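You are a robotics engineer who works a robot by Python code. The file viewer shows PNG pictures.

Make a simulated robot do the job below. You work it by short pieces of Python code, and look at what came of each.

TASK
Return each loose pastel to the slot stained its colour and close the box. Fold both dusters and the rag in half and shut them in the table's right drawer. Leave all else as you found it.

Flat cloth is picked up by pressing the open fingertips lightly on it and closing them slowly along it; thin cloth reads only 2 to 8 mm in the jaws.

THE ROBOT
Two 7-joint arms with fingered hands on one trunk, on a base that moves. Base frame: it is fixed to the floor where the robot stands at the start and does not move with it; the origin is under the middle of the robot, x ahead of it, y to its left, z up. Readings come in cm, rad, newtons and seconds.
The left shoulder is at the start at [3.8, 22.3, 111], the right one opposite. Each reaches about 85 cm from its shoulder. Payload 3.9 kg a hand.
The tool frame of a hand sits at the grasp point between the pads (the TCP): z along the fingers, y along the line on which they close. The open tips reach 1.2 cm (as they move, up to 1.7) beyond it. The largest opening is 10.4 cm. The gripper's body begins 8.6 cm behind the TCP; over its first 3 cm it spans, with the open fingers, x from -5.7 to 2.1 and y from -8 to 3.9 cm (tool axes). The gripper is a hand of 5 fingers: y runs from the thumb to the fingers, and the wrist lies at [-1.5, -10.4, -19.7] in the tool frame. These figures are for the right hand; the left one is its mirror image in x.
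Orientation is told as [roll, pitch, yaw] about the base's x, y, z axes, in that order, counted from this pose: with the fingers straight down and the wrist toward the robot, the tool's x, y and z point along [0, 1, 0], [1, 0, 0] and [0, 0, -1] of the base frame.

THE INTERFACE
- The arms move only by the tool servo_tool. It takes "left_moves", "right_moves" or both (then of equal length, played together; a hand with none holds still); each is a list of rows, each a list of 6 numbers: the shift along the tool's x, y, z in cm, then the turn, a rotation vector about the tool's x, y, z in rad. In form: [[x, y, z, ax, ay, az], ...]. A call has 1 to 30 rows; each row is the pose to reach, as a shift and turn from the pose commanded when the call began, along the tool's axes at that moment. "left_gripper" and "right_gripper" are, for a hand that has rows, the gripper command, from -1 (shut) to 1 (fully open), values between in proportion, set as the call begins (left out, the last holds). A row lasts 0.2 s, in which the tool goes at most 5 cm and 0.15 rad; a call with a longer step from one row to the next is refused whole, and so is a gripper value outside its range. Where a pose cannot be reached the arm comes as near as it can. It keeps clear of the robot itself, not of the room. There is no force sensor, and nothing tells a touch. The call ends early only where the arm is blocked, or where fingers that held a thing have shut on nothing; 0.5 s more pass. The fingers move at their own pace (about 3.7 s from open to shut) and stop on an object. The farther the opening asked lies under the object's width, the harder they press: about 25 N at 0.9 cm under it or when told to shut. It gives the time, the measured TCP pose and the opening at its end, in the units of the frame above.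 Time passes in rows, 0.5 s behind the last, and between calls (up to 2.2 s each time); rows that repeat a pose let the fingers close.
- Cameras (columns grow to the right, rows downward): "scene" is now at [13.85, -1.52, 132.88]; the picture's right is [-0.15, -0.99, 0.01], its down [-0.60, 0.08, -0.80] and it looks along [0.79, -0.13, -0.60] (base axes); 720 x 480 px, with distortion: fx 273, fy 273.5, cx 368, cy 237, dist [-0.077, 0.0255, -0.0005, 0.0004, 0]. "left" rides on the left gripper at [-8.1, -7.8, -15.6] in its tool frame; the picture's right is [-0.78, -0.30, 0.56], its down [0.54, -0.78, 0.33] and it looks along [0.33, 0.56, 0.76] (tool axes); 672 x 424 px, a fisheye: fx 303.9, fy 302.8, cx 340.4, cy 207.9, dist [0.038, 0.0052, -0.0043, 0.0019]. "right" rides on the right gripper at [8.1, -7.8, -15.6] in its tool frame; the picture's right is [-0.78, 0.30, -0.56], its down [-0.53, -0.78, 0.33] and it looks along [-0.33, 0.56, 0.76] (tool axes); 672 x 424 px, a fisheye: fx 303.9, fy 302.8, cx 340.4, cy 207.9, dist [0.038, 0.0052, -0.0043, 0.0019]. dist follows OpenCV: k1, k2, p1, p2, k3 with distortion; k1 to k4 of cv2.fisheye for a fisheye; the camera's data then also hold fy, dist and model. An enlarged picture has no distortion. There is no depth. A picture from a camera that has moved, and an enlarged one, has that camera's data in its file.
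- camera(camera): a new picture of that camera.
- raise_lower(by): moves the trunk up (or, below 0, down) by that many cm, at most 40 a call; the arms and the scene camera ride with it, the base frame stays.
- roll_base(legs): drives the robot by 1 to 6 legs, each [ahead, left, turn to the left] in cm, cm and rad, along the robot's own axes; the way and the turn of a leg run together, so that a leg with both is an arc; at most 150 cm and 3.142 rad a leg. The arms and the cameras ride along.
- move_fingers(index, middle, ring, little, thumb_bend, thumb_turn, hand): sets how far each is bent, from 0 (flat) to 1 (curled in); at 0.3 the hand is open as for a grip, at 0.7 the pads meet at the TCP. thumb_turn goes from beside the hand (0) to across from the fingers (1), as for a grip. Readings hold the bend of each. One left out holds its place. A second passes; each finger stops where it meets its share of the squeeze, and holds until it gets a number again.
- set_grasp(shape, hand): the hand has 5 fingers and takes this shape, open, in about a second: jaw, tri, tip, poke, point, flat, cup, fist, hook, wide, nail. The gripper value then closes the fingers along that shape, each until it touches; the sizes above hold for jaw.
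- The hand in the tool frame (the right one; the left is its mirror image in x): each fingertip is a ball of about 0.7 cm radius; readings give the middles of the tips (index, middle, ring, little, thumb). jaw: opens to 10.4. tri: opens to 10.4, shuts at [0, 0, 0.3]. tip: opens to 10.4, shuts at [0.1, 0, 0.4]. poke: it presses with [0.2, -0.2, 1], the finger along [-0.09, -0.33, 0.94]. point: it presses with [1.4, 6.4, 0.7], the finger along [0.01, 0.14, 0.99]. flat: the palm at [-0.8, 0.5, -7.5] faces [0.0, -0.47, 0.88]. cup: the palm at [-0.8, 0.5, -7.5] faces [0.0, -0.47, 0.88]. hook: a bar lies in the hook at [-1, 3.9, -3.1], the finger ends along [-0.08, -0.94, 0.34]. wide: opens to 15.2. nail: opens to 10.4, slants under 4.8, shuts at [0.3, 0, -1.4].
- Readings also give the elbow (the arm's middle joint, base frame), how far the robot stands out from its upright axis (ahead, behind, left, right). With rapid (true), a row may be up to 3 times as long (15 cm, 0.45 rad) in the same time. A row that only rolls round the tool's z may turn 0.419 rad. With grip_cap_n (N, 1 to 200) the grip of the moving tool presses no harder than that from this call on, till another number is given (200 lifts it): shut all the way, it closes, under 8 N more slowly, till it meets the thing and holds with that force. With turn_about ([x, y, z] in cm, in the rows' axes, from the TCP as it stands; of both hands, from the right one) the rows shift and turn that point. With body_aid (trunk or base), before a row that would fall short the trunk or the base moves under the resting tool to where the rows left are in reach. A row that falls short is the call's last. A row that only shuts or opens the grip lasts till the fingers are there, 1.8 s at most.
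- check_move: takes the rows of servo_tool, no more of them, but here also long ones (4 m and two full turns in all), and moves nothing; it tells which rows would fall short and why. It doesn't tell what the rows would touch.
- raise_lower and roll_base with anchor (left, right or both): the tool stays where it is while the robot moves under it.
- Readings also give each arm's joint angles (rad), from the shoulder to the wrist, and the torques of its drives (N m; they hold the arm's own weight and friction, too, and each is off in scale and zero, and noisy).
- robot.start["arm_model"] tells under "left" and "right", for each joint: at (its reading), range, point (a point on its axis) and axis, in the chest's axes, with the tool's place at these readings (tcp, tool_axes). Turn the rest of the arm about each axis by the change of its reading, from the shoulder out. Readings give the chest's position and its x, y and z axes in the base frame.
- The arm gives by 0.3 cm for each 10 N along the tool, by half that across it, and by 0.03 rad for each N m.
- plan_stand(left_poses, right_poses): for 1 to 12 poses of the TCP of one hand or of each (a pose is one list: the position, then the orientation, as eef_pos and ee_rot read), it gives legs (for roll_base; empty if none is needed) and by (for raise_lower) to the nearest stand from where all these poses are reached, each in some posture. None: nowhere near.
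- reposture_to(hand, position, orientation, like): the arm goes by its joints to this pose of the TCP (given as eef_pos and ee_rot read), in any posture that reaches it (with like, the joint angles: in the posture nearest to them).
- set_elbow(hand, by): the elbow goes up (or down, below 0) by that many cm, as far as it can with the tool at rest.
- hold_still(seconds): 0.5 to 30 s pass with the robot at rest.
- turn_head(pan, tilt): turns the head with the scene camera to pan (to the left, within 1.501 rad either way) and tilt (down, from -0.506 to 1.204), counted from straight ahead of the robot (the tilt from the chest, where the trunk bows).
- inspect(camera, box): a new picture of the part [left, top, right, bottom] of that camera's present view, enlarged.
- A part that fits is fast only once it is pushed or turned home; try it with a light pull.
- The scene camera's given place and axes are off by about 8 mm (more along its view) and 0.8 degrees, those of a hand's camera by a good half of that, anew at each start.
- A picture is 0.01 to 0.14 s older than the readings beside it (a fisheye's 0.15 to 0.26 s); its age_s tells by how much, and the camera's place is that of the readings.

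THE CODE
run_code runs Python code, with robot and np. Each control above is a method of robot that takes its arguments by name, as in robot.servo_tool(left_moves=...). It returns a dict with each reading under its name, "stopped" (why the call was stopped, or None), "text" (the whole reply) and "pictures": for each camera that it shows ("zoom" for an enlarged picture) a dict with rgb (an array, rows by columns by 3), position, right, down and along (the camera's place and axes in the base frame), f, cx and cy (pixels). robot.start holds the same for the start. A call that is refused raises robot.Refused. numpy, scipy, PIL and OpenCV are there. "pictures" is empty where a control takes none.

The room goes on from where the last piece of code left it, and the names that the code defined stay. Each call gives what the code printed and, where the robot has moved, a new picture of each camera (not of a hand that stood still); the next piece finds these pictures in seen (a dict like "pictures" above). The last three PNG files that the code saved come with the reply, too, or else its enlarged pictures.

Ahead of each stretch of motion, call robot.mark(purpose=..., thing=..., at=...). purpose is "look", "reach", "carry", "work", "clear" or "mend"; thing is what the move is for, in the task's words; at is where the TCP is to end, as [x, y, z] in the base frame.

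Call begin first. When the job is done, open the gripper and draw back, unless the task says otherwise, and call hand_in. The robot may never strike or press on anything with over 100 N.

Request:
begin()

```text
The code runs in /workdir/runs/start0.
time: 0.0
left_eef_pos: [56.42, 21.4, 84.29]
left_ee_rot: [0.0, 0.0, 0.0]
left_opening: 10.37
left_shape: jaw
left_bend: [0.3, 0.3, 0.3, 0.3, 0.3, 0.97]
left_fingertips: [[-0.56, 5.77, 0.38], [1.1, 5.92, 0.46], [2.79, 5.96, 0.04], [4.33, 5.68, -1.84], [-0.02, -5.9, 0.12]]
left_joint angles: [0.766, 0.482, -0.454, 1.787, 0.44, -1.585, 0.499]
left_joint torques: [14.25, 3.22, 4.23, 4.8, -0.33, 0.78, 0.05]
left_elbow: [23.49, 36.7, 89.0]
right_eef_pos: [40.34, -16.69, 84.66]
right_ee_rot: [0.0, 0.003, -0.002]
right_opening: 10.37
right_shape: jaw
right_bend: [0.3, 0.3, 0.3, 0.3, 0.3, 0.97]
right_fingertips: [[0.62, 5.83, 0.3], [-1.07, 5.83, 0.34], [-2.83, 5.84, -0.02], [-4.31, 5.68, -1.88], [-0.04, -5.92, 0.17]]
right_joint angles: [1.438, 0.951, -1.587, 2.382, 0.689, -1.459, 1.491]
right_joint torques: [15.39, 1.69, 7.85, 1.35, -0.69, 0.17, -0.09]
right_elbow: [23.9, -47.8, 106.21]
trunk travel left (down, up): [-22.9, 16.3]
robot x, y, heading: [0.02, -0.37, -0.001]
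stands out: [64.0, 40.0, 44.0, 54.0]
chest position: [-0.07, -0.03, 111.29]
chest axes: [[0.9953, 0.0, -0.0973], [0.0, 1.0, 0.0002], [0.0973, -0.0002, 0.9953]]
head pan, tilt: [-0.152, 0.553]
at 0 s; pictures: scene, right, left
```

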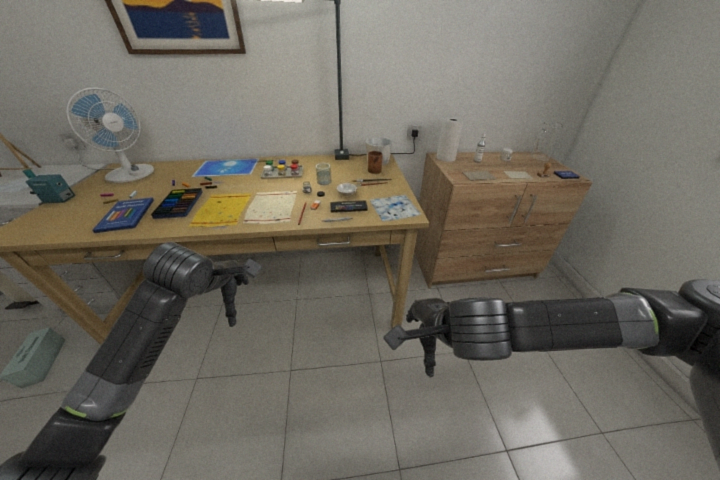

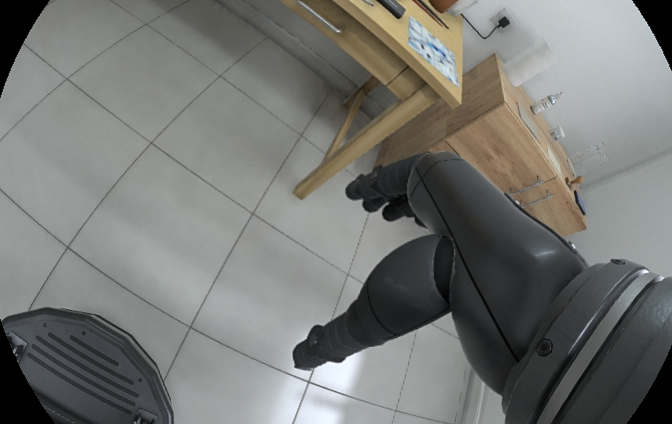

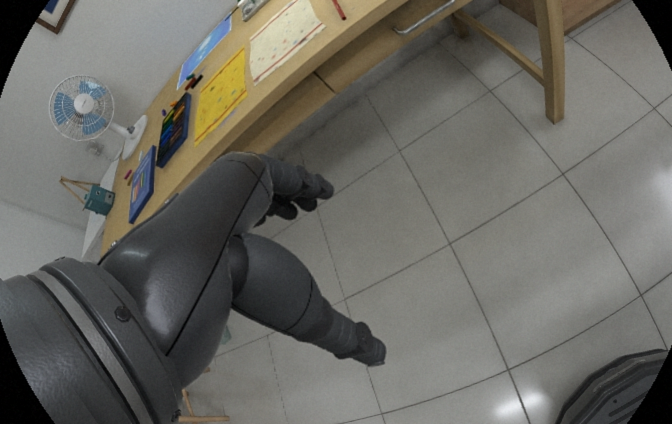

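```python
import numpy as np, cv2, json
from PIL import Image
print(robot.start.keys())
print({k:v for k,v in robot.start['pictures']['scene'].items() if k!='rgb'})
print(robot.start['arm_model'])
def save(p,name):
    Image.fromarray(np.asarray(p['rgb']).astype(np.uint8)).save(name)
for i,b in enumerate([[70,150,250,270],[170,150,330,257],[290,140,440,260]]):
    r=robot.inspect(camera='scene',box=b)
    p=r['pictures']['zoom']; print({k:v for k,v in p.items() if k!='rgb'}, p['rgb'].shape)
    save(p,f'z{i}.png')
```

```text
dict_keys(['stopped', 'text', 'time', 'left_eef_pos', 'left_ee_rot', 'left_opening', 'left_shape', 'left_bend', 'left_fingertips', 'left_joint angles', 'left_joint torques', 'left_elbow', 'right_eef_pos', 'right_ee_rot', 'right_opening', 'right_shape', 'right_bend', 'right_fingertips', 'right_joint angles', 'right_joint torques', 'right_elbow', 'trunk travel left (down, up)', 'robot x, y, heading', 'stands out', 'chest position', 'chest axes', 'head pan, tilt', 'pictures', 'arm_model'])
{'position': array([ 13.85,  -1.52, 132.88]), 'right': array([-0.1501, -0.9886,  0.0144]), 'down': array([-0.5999,  0.0794, -0.7961]), 'along': array([ 0.7859, -0.1281, -0.6049]), 'f': 273.0, 'cx': 368.0, 'cy': 237.0, 'fy': 273.5, 'dist': array([-0.077 ,  0.0255, -0.0005,  0.0004,  0.    ]), 'model': 'radial', 'age_s': 0.036}
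{'left': {'at': [0.76637, 0.48084, -0.45396, 1.78757, 0.44017, -1.58406, 0.49969], 'range': [[-1.15192, 2.96706], [-0.40143, 2.56563], [-2.56563, 2.56563], [0.03491, 2.51327], [-2.86234, 2.86234], [-2.00713, 2.00713], [-3.00197, 3.00197]], 'point': [[3.85, 15.38, 0.05], [3.85, 22.33, 0.05], [9.9, 26.88, -6.22], [25.6, 36.7, -19.9], [33.3, 32.8, -15.09], [46.39, 22.95, -2.66], [50.11, 22.95, -6.71]], 'axis': [[0.0, -1.0, 0.0002], [0.7194, 0.0002, 0.6945], [-0.6158, -0.4624, 0.638], [-0.0268, -0.797, -0.6034], [-0.6366, 0.479, -0.6044], [-0.3527, -0.8778, -0.3242], [-0.6774, 0.0004, 0.7356]], 'slides': [False, False, False, False, False, False, False], 'tcp': [58.72, 21.44, -21.26], 'tool_axes': [[0.0003, 1.0, -0.0003], [0.9952, -0.0002, 0.0983], [0.0983, -0.0004, -0.9952]]}, 'right': {'at': [1.43815, 0.9512, -1.58616, 2.3829, 0.6901, -1.45857, 1.49103], 'range': [[-1.15192, 2.96706], [-0.40143, 2.56563], [-2.56563, 2.56563], [0.03491, 2.51327], [-2.86234, 2.86234], [-2.00713, 2.00713], [-3.00197, 3.00197]], 'point': [[3.85, -15.33, 0.06], [3.85, -22.28, 0.06], [9.5, -30.28, -0.69], [24.31, -47.79, -2.67], [27.59, -38.48, -3.23], [30.39, -18.12, -3.83], [34.11, -18.13, -7.88]], 'axis': [[0.0, -1.0, 0.0002], [-0.131, -0.0002, -0.9914], [0.5756, -0.8142, -0.0759], [0.1435, 0.0092, 0.9896], [0.1361, 0.9903, -0.0289], [0.7347, -0.0813, 0.6735], [0.6757, -0.0013, -0.7372]], 'slides': [False, False, False, False, False, False, False], 'tcp': [42.68, -16.64, -22.46], 'tool_axes': [[0.002, 1.0, 0.0001], [0.9954, -0.0021, 0.096], [0.096, -0.0001, -0.9954]]}}
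{'position': array([ 13.85,  -1.52, 132.88]), 'right': array([-0.1501, -0.9886,  0.0144]), 'down': array([-0.5999,  0.0794, -0.7961]), 'along': array([ 0.7859, -0.1281, -0.6049]), 'f': 998.0, 'cx': 1157.9, 'cy': 344.8, 'age_s': 0.036} (482, 720, 3)
{'position': array([ 13.85,  -1.52, 132.88]), 'right': array([-0.1501, -0.9886,  0.0144]), 'down': array([-0.5999,  0.0794, -0.7961]), 'along': array([ 0.7859, -0.1281, -0.6049]), 'f': 1166.9, 'cx': 882.7, 'cy': 389.8, 'age_s': 0.036} (482, 720, 3)
{'position': array([ 13.85,  -1.52, 132.88]), 'right': array([-0.1501, -0.9886,  0.0144]), 'down': array([-0.5999,  0.0794, -0.7961]), 'along': array([ 0.7859, -0.1281, -0.6049]), 'f': 1084.3, 'cx': 372.2, 'cy': 390.4, 'age_s': 0.036} (482, 720, 3)
at 0 s; pictures: z0.png, z1.png, z2.png
```

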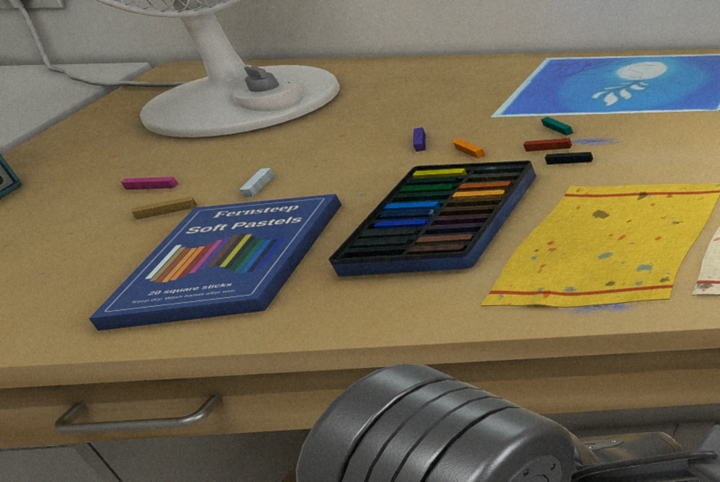

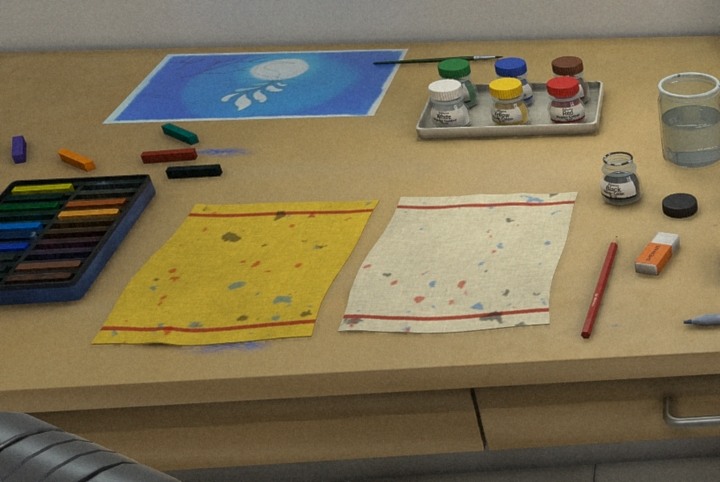

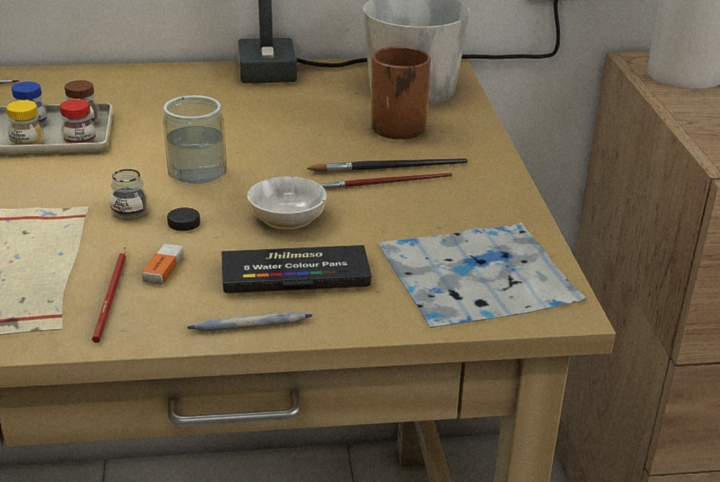

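```python
from scipy.spatial.transform import Rotation as Rot
def ray(p,u,v):
    fx=p['f']; fy=p.get('fy',fx)
    m=p.get('model')
    K=np.array([[fx,0,p['cx']],[0,fy,p['cy']],[0,0,1.]])
    pt=np.array([[[u,v]]],float)
    if m is None: x,y=(u-p['cx'])/fx,(v-p['cy'])/fy
    elif m=='radial': x,y=cv2.undistortPointsIter(pt,K,np.array(p['dist']),None,None,(3,100,1e-9))[0,0]
    else:
        xd,yd=(u-p['cx'])/fx,(v-p['cy'])/fy; td=np.hypot(xd,yd); k=p['dist']; t=td
        for _ in range(30): t=td/(1+k[0]*t**2+k[1]*t**4+k[2]*t**6+k[3]*t**8)
        s=np.sin(t)/max(td,1e-9)
        d=xd*s*p['right']+yd*s*p['down']+np.cos(t)*p['along']; return d/np.linalg.norm(d)
    d=x*p['right']+y*p['down']+p['along']; return d/np.linalg.norm(d)
def proj(p,P):
    P=np.atleast_2d(np.asarray(P,float))-p['position']
    X=P@p['right'];Y=P@p['down'];Z=P@p['along']
    fx=p['f']; fy=p.get('fy',fx); m=p.get('model')
    if m is None: x,y=X/Z,Y/Z
    elif m=='radial':
        x,y=X/Z,Y/Z;k=p['dist'];r2=x*x+y*y;s=1+k[0]*r2+k[1]*r2**2+k[4]*r2**3
        x,y=x*s+2*k[2]*x*y+k[3]*(r2+2*x*x), y*s+k[2]*(r2+2*y*y)+2*k[3]*x*y
    else:
        r=np.hypot(X,Y);t=np.arctan2(r,Z);k=p['dist'];td=t*(1+k[0]*t**2+k[1]*t**4+k[2]*t**6+k[3]*t**8)
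        x,y=td*X/np.maximum(r,1e-9),td*Y/np.maximum(r,1e-9)
    return np.stack([x*fx+p['cx'],y*fy+p['cy']],1)
def onz(p,u,v,z):
    d=ray(p,u,v); return p['position']+d*(z-p['position'][2])/d[2]
def tri(obs):
    A=np.zeros((3,3));b=np.zeros(3)
    for p,u,v in obs:
        d=ray(p,u,v);M=np.eye(3)-np.outer(d,d);A+=M;b+=M@p['position']
    P=np.linalg.solve(A,b)
    return P,[round(float(np.linalg.norm(np.cross(P-p['position'],ray(p,u,v)))),2) for p,u,v in obs]
def zoom(cam,box,name=None):
    p=robot.inspect(camera=cam,box=list(box))['pictures']['zoom']
    if name: save(p,name)
    return p
np.set_printoptions(precision=2,suppress=True,linewidth=150)
S0=robot.start['pictures']
print({k:v for k,v in S0['left'].items() if k!='rgb'})
zs0=zoom('scene',[170,150,330,257])
zs1=zoom('scene',[290,140,440,260])
zl=zoom('left',[150,0,350,160],'a.png')
zr=zoom('right',[290,0,490,130],'b.png')
zl2=zoom('left',[330,0,590,150],'c.png')
```

```text
{'position': array([48.62, 13.23, 99.82]), 'right': array([-0.3 , -0.78, -0.56]), 'down': array([-0.78,  0.53, -0.33]), 'along': array([ 0.56,  0.33, -0.76]), 'f': 303.9, 'cx': 340.4, 'cy': 207.9, 'fy': 302.8, 'dist': array([ 0.04,  0.01, -0.  ,  0.  ]), 'model': 'fisheye', 'age_s': 0.235}
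at 0 s; pictures: a.png, b.png, c.png
```

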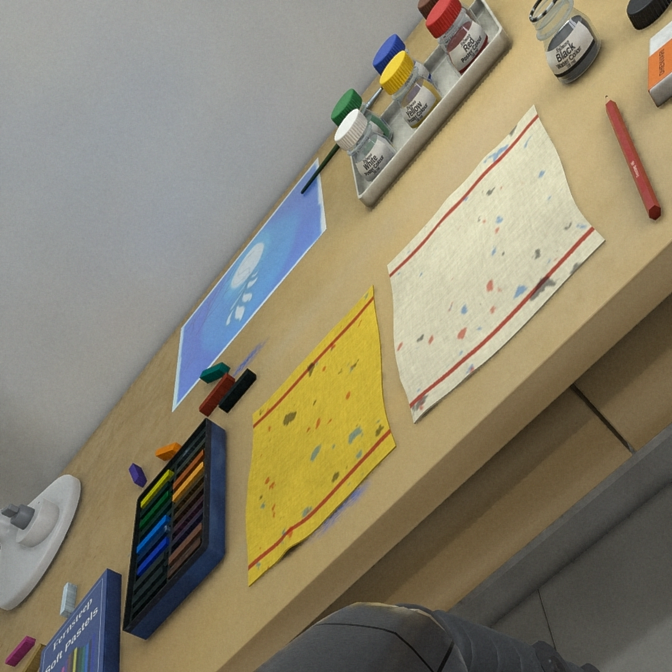

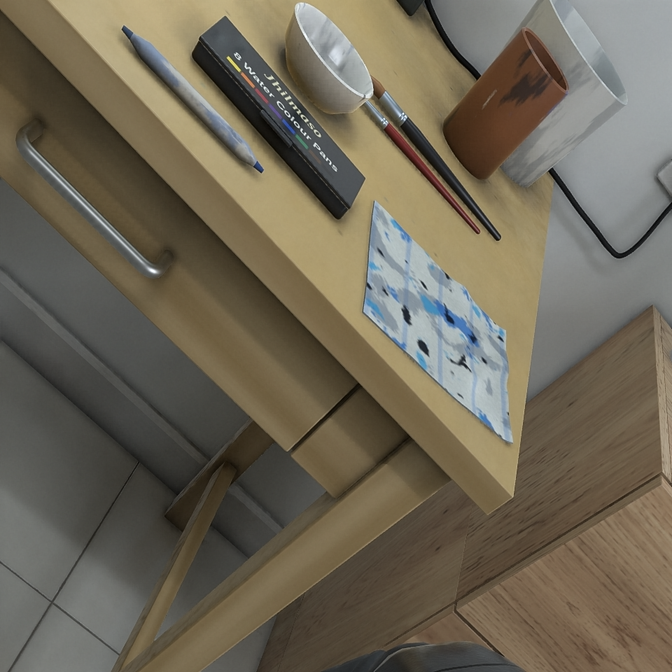

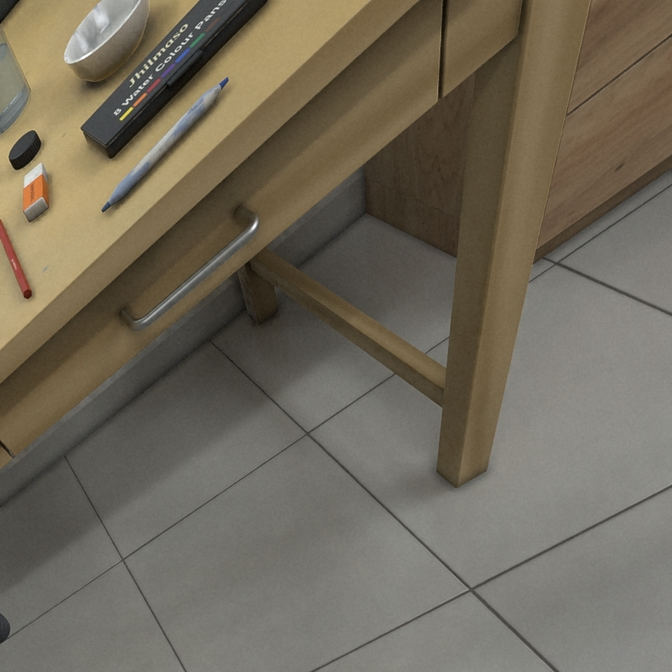

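```python
for n,a,b in [('yFL',(194,204),(254,415)),('yFR',(379,200),(373,286)),('yNR',(312,336),(396,445)),('yNL',(93,343),(248,586)),
 ('wFL',(401,197),(388,264)),('wFR',(577,192),(535,105)),('wNR',(549,323),(605,241)),('wNL',(338,331),(415,421)),('gapbot',(485,449),(634,452))]:
    print(n,*tri([(zs0,*a),(zl,*b)]))
for n,a,b in [('rFL',(378,242),(375,201)),('rFR',(521,223),(505,329)),('rNR',(586,298),(513,443)),('rNL',(430,326),(363,314)),('corner',(615,333),(514,497)),('cornerbot',(612,352),(487,516)),('drawerBR',(457,418),(290,451)),('hL',(175,419),(22,143)),('hR',(294,414),(155,275)),('farcorner',(472,62),(553,175))]:
    print(n,*tri([(zs1,*a),(zr,*b)]))
for n,a,b in [('hL',(175,419),(135,326)),('hR',(294,414),(257,226)),('drawerBR',(457,418),(440,98)),('stumpL',(187,328),(101,212)),('stumpR',(313,315),(228,79))]:
    print(n,*tri([(zs1,*a),(zl2,*b)]))
```

```text
yFL [130.08  51.67  74.53] [0.13, 0.13]
yFR [128.47  33.14  74.68] [0.12, 0.12]
yNR [104.16  34.52  74.27] [0.21, 0.21]
yNL [103.27  51.65  75.38] [0.41, 0.41]
wFL [128.    30.69  75.11] [0.04, 0.04]
wFR [126.57  12.74  75.25] [0.03, 0.03]
wNR [103.61  14.06  74.26] [0.03, 0.03]
wNL [104.87  32.43  74.18] [0.12, 0.12]
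gapbot [102.12  21.69  61.53] [0.19, 0.19]
rFL [115.65 -18.59  74.69] [0.13, 0.13]
rFR [116.42 -34.69  75.47] [0.16, 0.16]
rNR [100.54 -37.22  75.43] [0.27, 0.27]
rNL [ 99.51 -21.22  74.25] [0.17, 0.17]
corner [ 94.61 -38.3   75.11] [0.33, 0.33]
cornerbot [ 95.39 -38.7   72.31] [0.33, 0.33]
drawerBR [ 99.7  -24.78  62.27] [0.24, 0.24]
hL [97.84  4.3  66.55] [0.18, 0.18]
hR [97.78 -7.57 66.19] [0.16, 0.16]
farcorner [163.03 -39.17  76.17] [0.38, 0.38]
hL [97.83  4.13 66.64] [0.04, 0.04]
hR [95.45 -7.29 67.81] [0.14, 0.14]
drawerBR [ 97.79 -24.03  63.79] [0.06, 0.06]
stumpL [100.7    2.19  75.23] [0.0, 0.0]
stumpR [100.75  -9.82  75.61] [0.05, 0.05]
at 0 s; pictures: none, as the robot has not moved
```

```python
from PIL import ImageDraw
def ortho(ps,x0,x1,y0,y1,z,s,name=None,grid=5):
    if isinstance(ps,dict): ps=[ps]
    H=int((x1-x0)*s);W=int((y1-y0)*s)
    xs=x1-(np.arange(H)+.5)/s; ys=y1-(np.arange(W)+.5)/s
    X,Y=np.meshgrid(xs,ys,indexing='ij'); P=np.stack([X.ravel(),Y.ravel(),np.full(X.size,z)],1)
    out=np.zeros((H,W,3),np.uint8)
    for p in ps:
        uv=proj(p,P).astype(np.float32); u=uv[:,0].reshape(H,W);v=uv[:,1].reshape(H,W)
        im=np.asarray(p['rgb']).astype(np.uint8)
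        o=cv2.remap(im,u,v,cv2.INTER_CUBIC)
        m=(u>=0)&(v>=0)&(u<=im.shape[1]-1)&(v<=im.shape[0]-1)&(((P-p['position'])@p['along']).reshape(H,W)>0)
        out[m]=o[m]
    raw=out.copy()
    im=Image.fromarray(out);d=ImageDraw.Draw(im,'RGBA')
    if grid:
        for x in np.arange(np.ceil(x0/grid)*grid,x1,grid):
            r=(x1-x)*s-.5; d.line([(0,r),(W,r)],fill=(255,255,255,60)); d.text((2,r-10),f'{x:g}',fill=(255,255,255,255))
        for y in np.arange(np.ceil(y0/grid)*grid,y1,grid):
            c=(y1-y)*s-.5; d.line([(c,0),(c,H)],fill=(255,255,255,60)); d.text((c+2,2),f'{y:g}',fill=(255,255,255,255))
    if name: im.save(name)
    return raw
zz=[zoom('scene',b) for b in [[0,150,150,260],[70,150,220,255],[170,150,330,257],[290,140,440,260]]]
ortho([S0['scene']]+zz,88,168,-45,135,75,8,'top.png',10)
ortho([S0['scene']]+zz,92,150,45,115,76,16,'top2.png',5)
```

```text
at 0 s; pictures: top.png, top2.png
```

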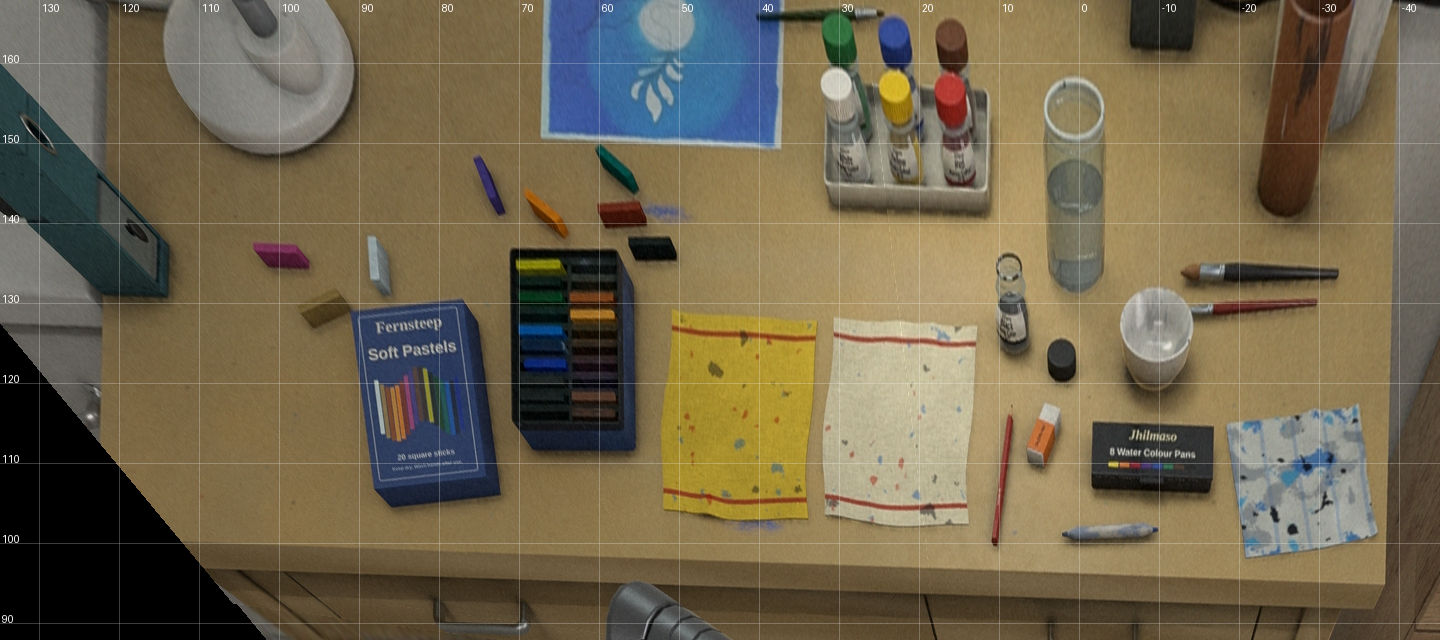

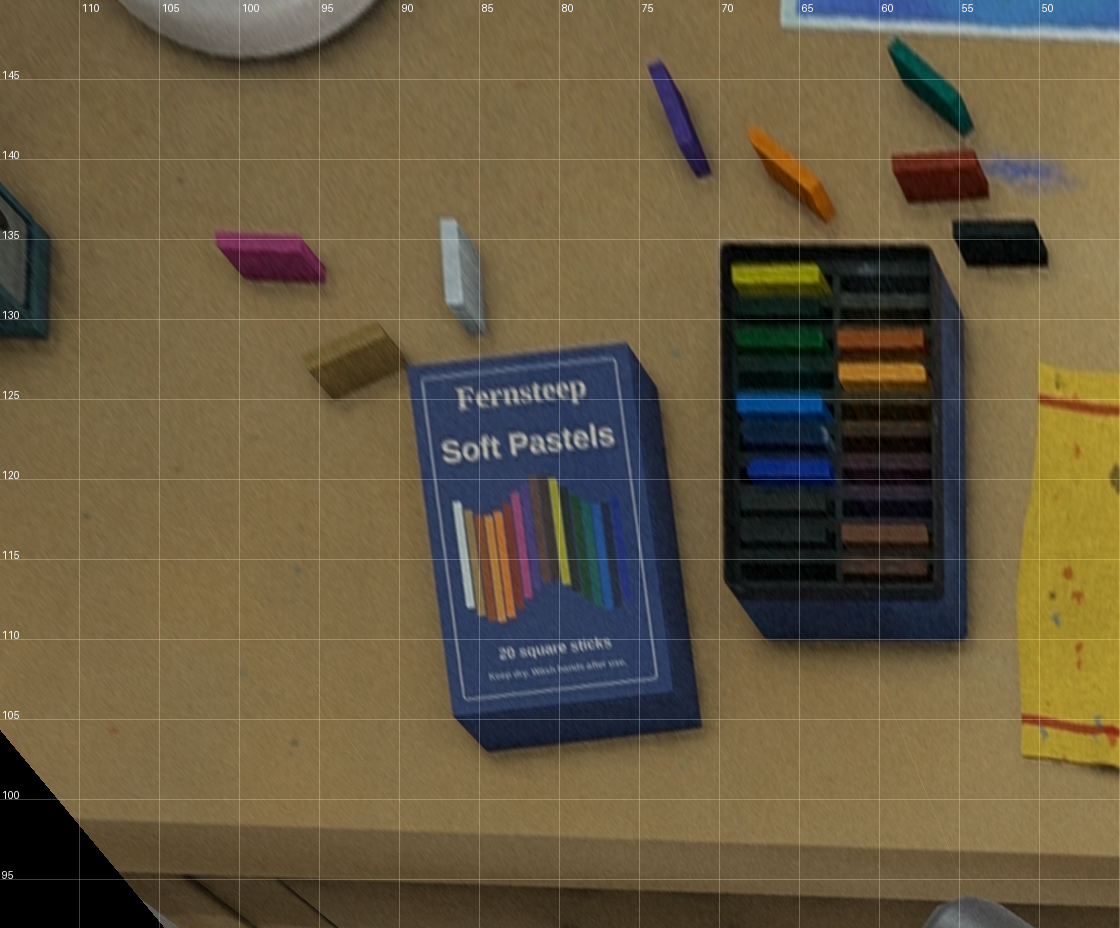

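```python
b1=zoom('right',[0,270,200,424],'a.png'); b2=zoom('left',[520,320,672,424],'b.png')
b3=zoom('scene',[0,220,240,420],'c.png')
print(robot.plan_stand(left_poses=[[134,98,76,0,0,0],[143,73,76,0,0,-1.2],[144,57,76,0,0,-0.8],[114,60,78,0,0,0],[132,66,78,0,0,0]]))
print(robot.plan_stand(right_poses=[[134,52,76,0,0,0],[143,73,76,0,0,-1.2],[144,57,76,0,0,-0.8],[114,60,78,0,0,0],[132,66,78,0,0,0]]))
print(robot.plan_stand(right_poses=[[134,52,76,0,0,0],[143,73,76,0,0,1.9],[144,57,76,0,0,-0.8],[114,60,78,0,0,0],[132,66,78,0,0,0]]))
```

```text
{'stopped': None, 'text': 'legs: [[82.5, 60.0, 0.0]]\nby: -10.0', 'legs': [[82.5, 60.0, 0.0]], 'by': -10.0, 'pictures': {}}
{'stopped': None, 'text': 'legs: [[75.0, 97.5, 0.0]]\nby: -20.0', 'legs': [[75.0, 97.5, 0.0]], 'by': -20.0, 'pictures': {}}
{'stopped': None, 'text': 'legs: [[105.0, 75.0, 0.0]]\nby: 10.0', 'legs': [[105.0, 75.0, 0.0]], 'by': 10.0, 'pictures': {}}
at 0 s; pictures: scene, a.png, b.png, c.png
```

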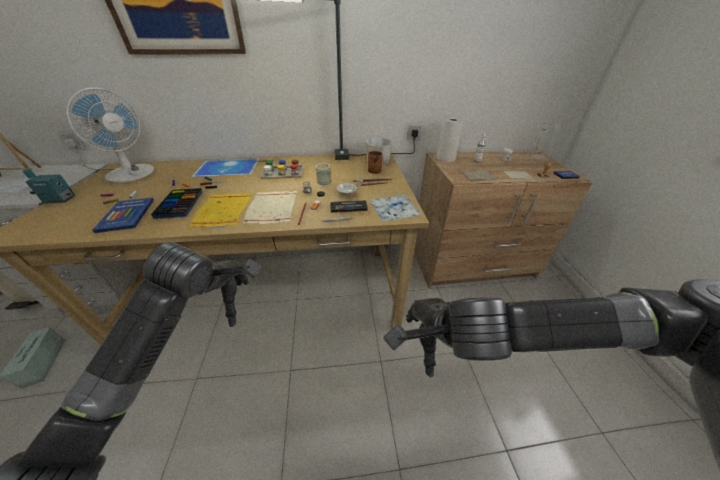

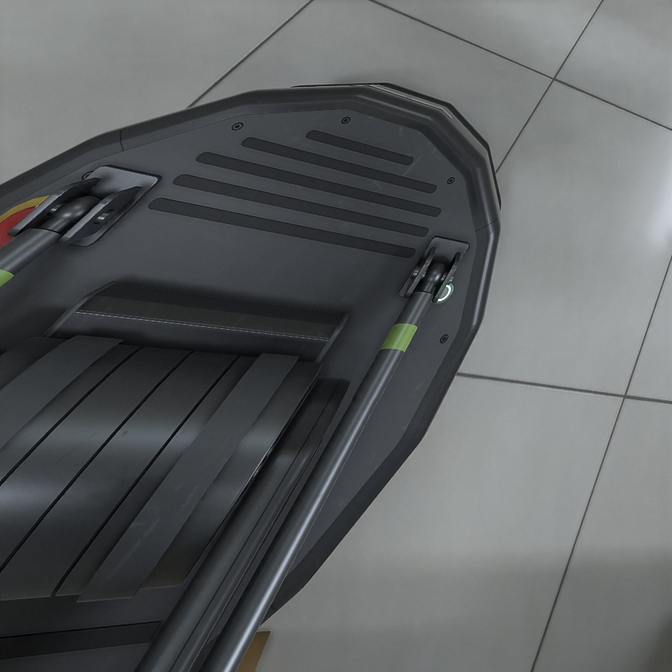

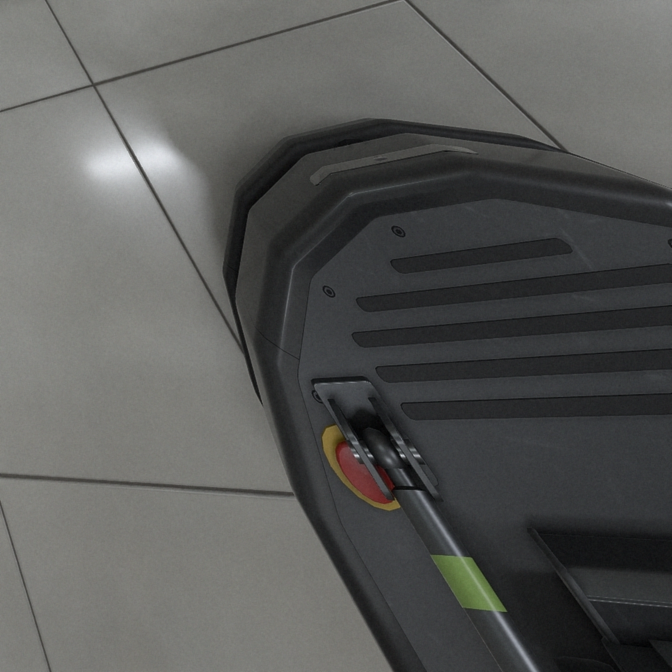

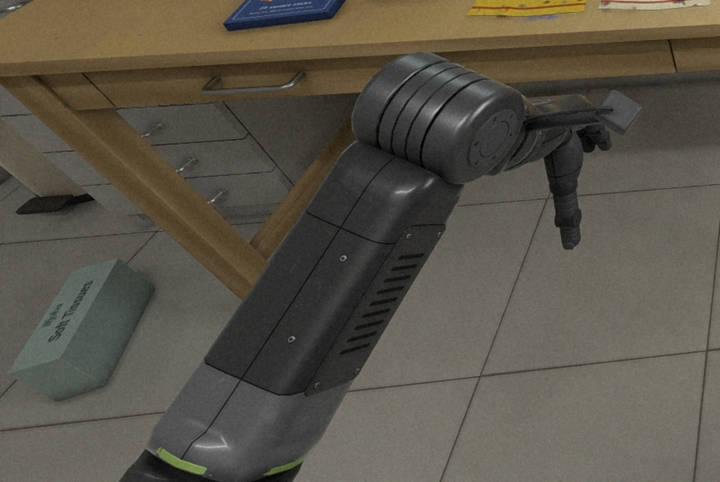

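```python
for a,b in [((237,127),(329,291)),((346,120),(398,232)),((451,181),(670,243)),((85,176),(318,397))]:
    print(tri([(b1,*a),(b2,*b)]))
for z in (0,5,10): print(z,[onz(b2,*q,z) for q in [(370,119),(285,137),(235,195),(223,265)]])
print('tissue',[onz(b3,*q,0) for q in [(105,385),(155,287),(55,401)]])
print('leg',[onz(b3,*q,0) for q in [(245,298)]], onz(S0['scene'],108,342,0))
print('leg top', onz(b3,10,80,72), onz(b3,50,75,72))
print(onz(zl2,458,487,0),onz(zl2,437,475,0),onz(zl2,488,471,0), onz(zl2,258,323,0))
for q in [(420,262),(390,350),(160,665),(245,665)]: print(ray(b1,*q))
print(b1['position'])
print(robot.start['text'])
```

```text
(array([18.55, 12.45, 24.  ]), [0.34, 0.34])
(array([22.  ,  3.81, 24.06]), [0.23, 0.23])
(array([ 18.58, -12.12,  22.82]), [0.27, 0.27])
(array([11.96, 19.  , 24.48]), [0.4, 0.4])
0 [array([24.9 , -5.85,  0.  ]), array([25.09,  4.46,  0.  ]), array([20.11, 15.13,  0.  ]), array([13.17, 22.12,  0.  ])]
5 [array([26.09, -4.9 ,  5.  ]), array([26.27,  4.9 ,  5.  ]), array([21.54, 15.03,  5.  ]), array([14.95, 21.67,  5.  ])]
10 [array([27.28, -3.94, 10.  ]), array([27.45,  5.34, 10.  ]), array([22.96, 14.94, 10.  ]), array([16.73, 21.23, 10.  ])]
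tissue [array([ 93.88, 143.44,   0.  ]), array([116.4 , 149.99,   0.  ]), array([ 91.87, 150.54,   0.  ])]
leg [array([110.57, 128.23,   0.  ])] [111.4  125.58   0.  ]
leg top [100.21 113.2   72.  ] [100.72 108.6   72.  ]
[ 98.67 -31.48   0.  ] [102.82 -30.97   0.  ] [ 98.3 -36.    0. ] [164.01 -33.17   0.  ]
[-0.29 -0.07 -0.96]
[-0.37 -0.1  -0.92]
[-0.55 -0.05 -0.83]
[-0.55 -0.13 -0.82]
[ 32.67  -8.53 100.28]
time: 0.0
left_eef_pos: [56.42, 21.4, 84.29]
left_ee_rot: [0.0, 0.0, 0.0]
left_opening: 10.37
left_shape: jaw
left_bend: [0.3, 0.3, 0.3, 0.3, 0.3, 0.97]
left_fingertips: [[-0.56, 5.77, 0.38], [1.1, 5.92, 0.46], [2.79, 5.96, 0.04], [4.33, 5.68, -1.84], [-0.02, -5.9, 0.12]]
left_joint angles: [0.766, 0.482, -0.454, 1.787, 0.44, -1.585, 0.499]
left_joint torques: [14.25, 3.22, 4.23, 4.8, -0.33, 0.78, 0.05]
left_elbow: [23.49, 36.7, 89.0]
right_eef_pos: [40.34, -16.69, 84.66]
right_ee_rot: [0.0, 0.003, -0.002]
right_opening: 10.37
right_shape: jaw
right_bend: [0.3, 0.3, 0.3, 0.3, 0.3, 0.97]
right_fingertips: [[0.62, 5.83, 0.3], [-1.07, 5.83, 0.34], [-2.83, 5.84, -0.02], [-4.31, 5.68, -1.88], [-0.04, -5.92, 0.17]]
right_joint angles: [1.438, 0.951, -1.587, 2.382, 0.689, -1.459, 1.491]
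right_joint torques: [15.39, 1.69, 7.85, 1.35, -0.69, 0.17, -0.09]
right_elbow: [23.9, -47.8, 106.21]
trunk travel left (down, up): [-22.9, 16.3]
robot x, y, heading: [0.02, -0.37, -0.001]
stands out: [64.0, 40.0, 44.0, 54.0]
chest position: [-0.07, -0.03, 111.29]
chest axes: [[0.9953, 0.0, -0.0973], [0.0, 1.0, 0.0002], [0.0973, -0.0002, 0.9953]]
head pan, tilt: [-0.152, 0.553]
at 0 s; pictures: none, as the robot has not moved
```

```python
from scipy.optimize import least_squares
AM=robot.start['arm_model']
R0=np.array([[0,1,0],[1,0,0],[0,0,-1.]]).T   # columns: tool x,y,z
def Rof(rpy): return Rot.from_euler('xyz',rpy).as_matrix()@R0
def rpyof(R): return Rot.from_matrix(R@R0.T).as_euler('xyz')
def fk(h,q,full=False):
    m=AM[h]; R=np.eye(3); t=np.zeros(3); pts=[]
    for i in range(7):
        a=np.array(m['axis'][i]);a=a/np.linalg.norm(a);p=np.array(m['point'][i])
        pts.append(R@p+t)
        Ri=Rot.from_rotvec(a*(q[i]-m['at'][i])).as_matrix()
        t=R@(p-Ri@p)+t; R=R@Ri
    P=R@np.array(m['tcp'])+t; Rt=R@np.array(m['tool_axes']).T
    return (P,Rt,pts) if full else (P,Rt)
def ik(h,P,R,chest,q0=None,w=0.02):
    cp,cR=chest; Pc=cR.T@(np.array(P)-cp); Rc=cR.T@R
    m=AM[h]; rg=np.array(m['range']); q0=np.array(m['at'] if q0 is None else q0)
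    def f(q):
        p,r=fk(h,q); return np.r_[p-Pc,20*Rot.from_matrix(r@Rc.T).as_rotvec(),w*(q-q0)]
    s=least_squares(f,np.clip(q0,rg[:,0]+.06,rg[:,1]-.06),bounds=(rg[:,0]+.05,rg[:,1]-.05))
    e=f(s.x); pts=fk(h,s.x,True)[2]
    return s.x,round(float(np.linalg.norm(e[:6])),2),cR@pts[3]+cp
st=robot.start
def chest_of(r): return np.array(r['chest position']),np.array(r['chest axes']).T
cp,cR=chest_of(st)
for h in('left','right'):
    p,r=fk(h,st[h+'_joint angles']); print(cR@p+cp,rpyof(cR@r))
for q4 in (0.035,0.2,0.4,0.6,0.8):
    q=list(AM['left']['at']);q[3]=q4;pts=fk('left',q,True)[2];print(q4,np.linalg.norm(pts[5]-pts[1]))
T=[('violet',141.5,72.5,-1.27),('orange',138,65.5,-.84),('green',143.5,57,-.84),('red',138.5,56,0),('black',134,52.5,0),('white',132,86,-1.48),('ochre',127,92.7,.5),('mag',133.5,98,0),('slotN',113,60,0),('slotF',131,66,0)]
for bx,by,dz in [(72,55,0),(75,55,0),(75,55,-8),(78,55,-8)]:
    print(bx,by,dz)
    for n,x,y,yw in T:
        q,e,el=ik('left',[x,y,75],Rof([0,0,yw]),(cp+[bx,by,dz],cR)); print('  ',n,e,q,el)
```

```text
[56.28 21.5  84.37] [0. 0. 0.]
[ 40.25 -16.7   84.75] [-0.  0. -0.]
0.035 63.06661580603998
0.2 63.0909141141865
0.4 62.546116158669335
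0.6 61.37741398084722
0.8 59.5965456060676
72 55 0
   violet 2.2 [ 1.35  0.1  -0.36  0.13  1.04 -1.19 -1.51] [107.43  79.95 102.71]
   orange 0.0 [ 1.01  0.14 -0.47  0.88  0.83 -1.16 -0.64] [102.7   81.11  92.6 ]
   green 1.38 [ 1.35 -0.15 -0.58  0.13  0.98 -0.83 -0.84] [106.92  71.38 102.5 ]
   red 0.0 [ 1.01 -0.07 -0.71  0.92  0.13 -1.18  0.65] [102.57  73.71  92.35]
   black 0.0 [ 0.92 -0.08 -0.76  1.11  0.07 -1.3   0.74] [100.67  73.28  89.96]
   white 0.0 [ 1.15  0.37 -0.21  0.48  1.01 -1.63 -1.7 ] [103.38  88.85  97.48]
   ochre 0.0 [ 0.52  0.61 -0.27  1.64  0.26 -1.4   0.74] [88.59 95.72 87.01]
   mag 0.0 [ 0.74  0.66 -0.27  1.17  0.72 -1.1  -0.05] [93.08 96.91 91.14]
   slotN 0.0 [ 0.44  0.26 -0.83  2.09 -0.05 -1.7   0.86] [87.96 84.44 81.34]
   slotF 0.0 [ 0.75  0.24 -0.64  1.51  0.2  -1.37  0.61] [96.53 84.   86.44]
75 55 0
   violet 0.22 [ 1.35  0.1  -0.24  0.13  0.92 -1.27 -1.51] [110.36  80.2  102.53]
   orange 0.0 [ 0.92  0.22 -0.51  1.1   0.83 -1.21 -0.53] [103.57  83.34  90.33]
   green 0.0 [ 1.19 -0.09 -0.44  0.48  0.73 -1.01 -0.68] [108.47  73.46  97.54]
   red 0.0 [ 0.93 -0.02 -0.72  1.12  0.11 -1.27  0.69] [103.96  75.26  90.02]
   black 0.0 [ 0.85 -0.04 -0.78  1.27  0.05 -1.38  0.77] [102.18  74.44  88.14]
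   white 0.0 [ 0.97  0.45 -0.23  0.82  1.11 -1.69 -1.56] [102.77  91.14  93.36]
   ochre 0.0 [ 0.42  0.64 -0.22  1.76  0.26 -1.43  0.76] [88.96 96.45 86.33]
   mag 0.0 [ 0.62  0.71 -0.23  1.33  0.74 -1.12  0.01] [93.1  98.36 90.26]
   slotN 0.0 [ 0.39  0.28 -0.87  2.18 -0.1  -1.74  0.88] [89.26 84.91 80.81]
   slotF 0.0 [ 0.68  0.28 -0.65  1.64  0.18 -1.43  0.65] [97.73 85.07 85.32]
75 55 -8
   violet 0.0 [ 1.29  0.16 -0.28  0.52  0.94 -1.5  -1.26] [109.61  82.12  92.83]
   orange 0.0 [ 1.01  0.24 -0.49  1.21  0.84 -1.37 -0.43] [105.24  84.05  84.77]
   green 0.0 [ 1.23 -0.04 -0.48  0.7   0.74 -1.2  -0.53] [109.1   75.08  90.62]
   red 0.0 [ 1.03 -0.01 -0.7   1.23  0.17 -1.46  0.66] [105.94  75.59  84.63]
   black 0.0 [ 0.96 -0.05 -0.75  1.38  0.12 -1.57  0.75] [104.56  74.42  82.87]
   white 0.0 [ 1.04  0.49 -0.22  0.96  1.16 -1.82 -1.4 ] [103.46  92.28  87.38]
   ochre 0.0 [ 0.54  0.67 -0.18  1.86  0.34 -1.65  0.72] [91.72 97.41 80.48]
   mag 0.0 [ 0.72  0.75 -0.19  1.43  0.75 -1.32  0.04] [94.56 99.3  84.41]
   slotN 0.0 [ 0.85  0.4  -1.11  2.29  0.3  -1.96  1.25] [100.61  88.55  81.2 ]
   slotF 0.0 [ 0.81  0.27 -0.61  1.74  0.26 -1.63  0.64] [100.8   85.07  79.91]
78 55 -8
   violet 0.0 [ 1.13  0.24 -0.33  0.86  1.01 -1.57 -1.1 ] [110.26  84.6   88.39]
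   orange 0.0 [ 0.94  0.29 -0.51  1.38  0.85 -1.41 -0.34] [106.58  85.77  83.22]
   green 0.0 [ 1.12  0.04 -0.54  0.97  0.75 -1.28 -0.4 ] [110.65  77.42  87.38]
   red 0.0 [ 0.96  0.02 -0.72  1.39  0.16 -1.54  0.7 ] [107.73  76.61  82.89]
   black 0.0 [ 0.9  -0.02 -0.78  1.51  0.1  -1.65  0.78] [106.42  75.14  81.4 ]
   white 0.0 [ 0.92  0.54 -0.2   1.16  1.22 -1.85 -1.31] [103.9   93.85  85.25]
   ochre 0.0 [ 0.44  0.69 -0.11  1.97  0.35 -1.68  0.73] [92.35 97.86 79.67]
   mag 0.0 [ 0.61  0.79 -0.12  1.56  0.78 -1.35  0.08] [ 94.86 100.38  83.65]
   slotN 0.0 [ 1.03  0.46 -1.34  2.37  0.42 -1.96  1.51] [106.42  90.1   85.48]
   slotF 0.0 [ 0.75  0.3  -0.62  1.86  0.25 -1.69  0.67] [102.38  85.87  78.9 ]
at 0 s; pictures: none, as the robot has not moved
```

```python
def show(r,keys=('left','right')):
    print('stopped',r['stopped'],'t',r['time'])
    for h in keys:
        print(h,np.array(r[h+'_eef_pos']),np.array(r[h+'_ee_rot']).round(3).tolist(),'open',r[h+'_opening'],r[h+'_shape'],'elbow',r[h+'_elbow'],'q',r[h+'_joint angles'])
    print('base',r['robot x, y, heading'],'chest',r['chest position'],r['chest axes'][0],'travel',r['trunk travel left (down, up)'],'out',r['stands out'])
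robot.mark(purpose='reach',thing='loose pastels',at=[132,77,84])
r=robot.roll_base(legs=[[76,56,0]]); show(r)
r=robot.turn_head(pan=0.3,tilt=0.85); show(r)
last=r
```

```text
stopped None t 5.3
left [132.25  76.42  84.23] [0.0, 0.002, -0.012] open 10.37 jaw elbow [99.5, 92.0, 89.0] q [0.768, 0.48, -0.454, 1.785, 0.44, -1.585, 0.499]
right [115.75  38.5   84.62] [0.0, 0.005, -0.014] open 10.37 jaw elbow [98.9, 7.6, 106.2] q [1.438, 0.951, -1.587, 2.381, 0.691, -1.457, 1.491]
base [75.48, 55.09, -0.012] chest [75.53, 55.63, 111.28] [0.9952, -0.0111, -0.0976] travel [-22.9, 16.3] out [64.0, 40.0, 44.0, 54.0]
stopped None t 6.6
left [132.22  76.41  84.27] [0.0, 0.002, -0.012] open 10.37 jaw elbow [99.5, 92.1, 89.0] q [0.766, 0.48, -0.454, 1.787, 0.44, -1.585, 0.499]
right [115.72  38.5   84.65] [0.0, 0.004, -0.014] open 10.37 jaw elbow [98.9, 7.6, 106.3] q [1.438, 0.951, -1.587, 2.382, 0.691, -1.457, 1.491]
base [75.49, 55.1, -0.012] chest [75.51, 55.62, 111.29] [0.9952, -0.0111, -0.0973] travel [-22.9, 16.3] out [64.0, 40.0, 44.0, 54.0]
at 7 s; pictures: scene, right, left
```

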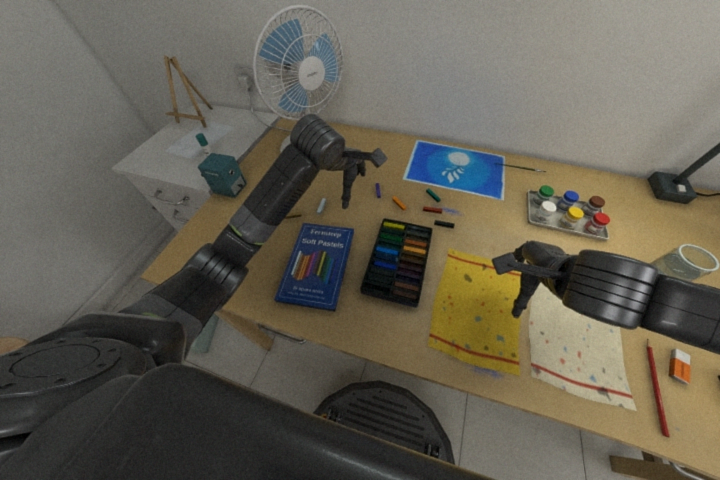

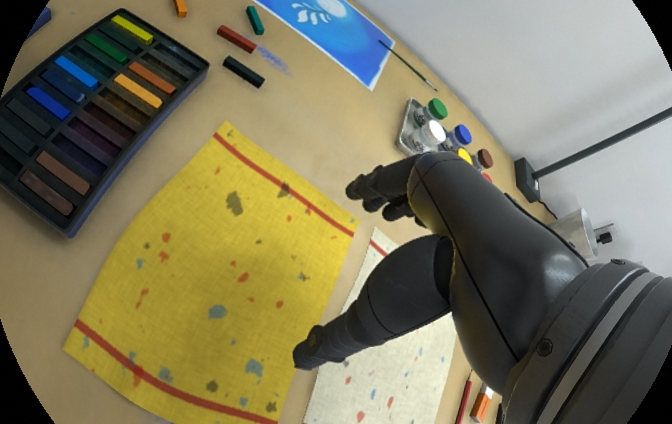

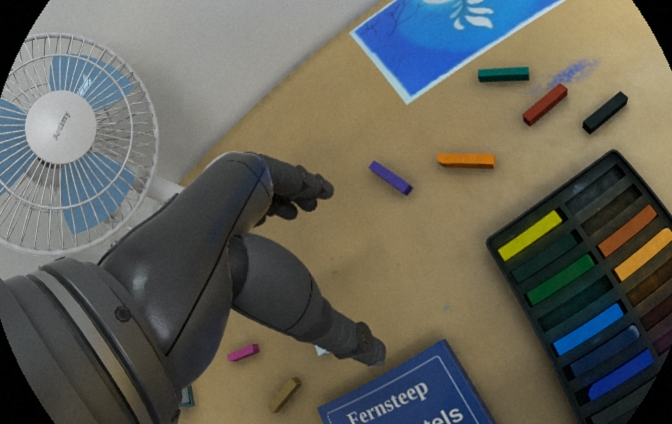

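```python
A=dict(seen)
A_s=zoom('scene',[340,205,460,320],'a.png')
A_l=zoom('left',[470,140,672,424],'b.png')
A_r=zoom('right',[0,0,220,240],'c.png')
for p in (A_s,A_l,A_r): print({k:v for k,v in p.items() if k!='rgb'},p['rgb'].shape)
```

```text
{'position': array([ 87.59,  57.99, 130.32]), 'right': array([ 0.28, -0.96, -0.03]), 'down': array([-0.78, -0.21, -0.59]), 'along': array([ 0.56,  0.19, -0.81]), 'f': 1130.5, 'cx': 224.9, 'cy': 133.5, 'age_s': 0.038} (482, 720, 3)
{'position': array([124.36,  68.33,  99.81]), 'right': array([-0.3 , -0.77, -0.56]), 'down': array([-0.77,  0.54, -0.33]), 'along': array([ 0.56,  0.33, -0.76]), 'f': 268.0, 'cx': 97.1, 'cy': 97.1, 'age_s': 0.238} (672, 672, 3)
{'position': array([108.16,  46.73, 100.29]), 'right': array([ 0.29, -0.78,  0.56]), 'down': array([-0.78, -0.52, -0.33]), 'along': array([ 0.55, -0.34, -0.76]), 'f': 289.9, 'cx': 621.4, 'cy': 621.4, 'age_s': 0.261} (672, 672, 3)
at 7 s; pictures: a.png, b.png, c.png
```

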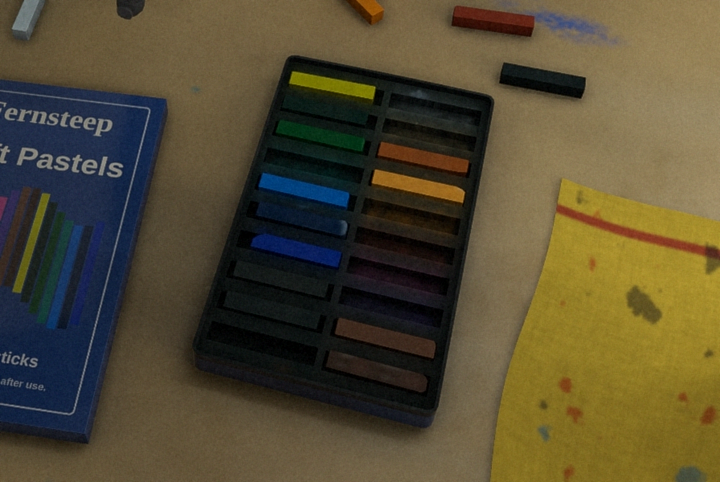

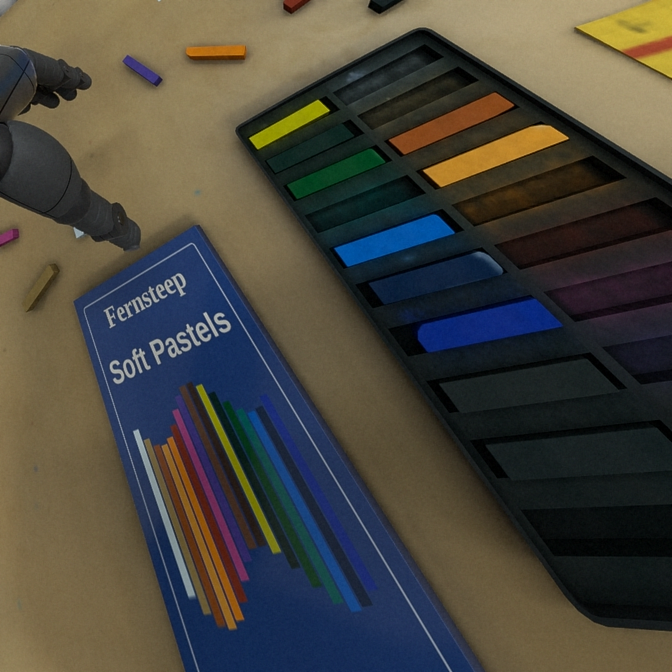

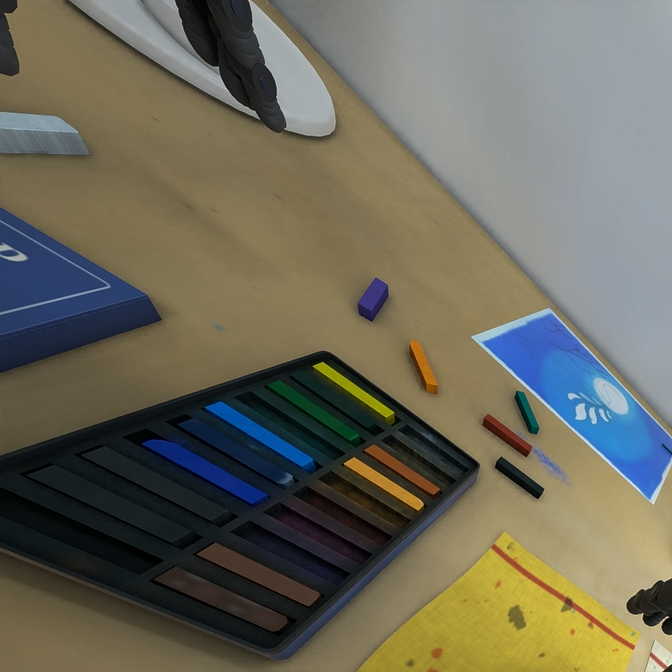

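```python
def bright(p,g=0.6,name=None,scale=1):
    im=(255*(np.asarray(p['rgb'])/255.)**g).astype(np.uint8)
    if scale!=1: im=cv2.resize(im,None,fx=scale,fy=scale,interpolation=cv2.INTER_CUBIC)
    if name: Image.fromarray(im).save(name)
    return im
A_s1=zoom('scene',[350,205,450,270]); A_s2=zoom('scene',[345,250,445,315]); A_l1=zoom('left',[485,140,672,330])
bright(A_s1,.55,'a.png',1.5);bright(A_s2,.55,'b.png',1.5);bright(A_l1,.6,'c.png',1.5)
```

```text
at 7 s; pictures: a.png, b.png, c.png
```

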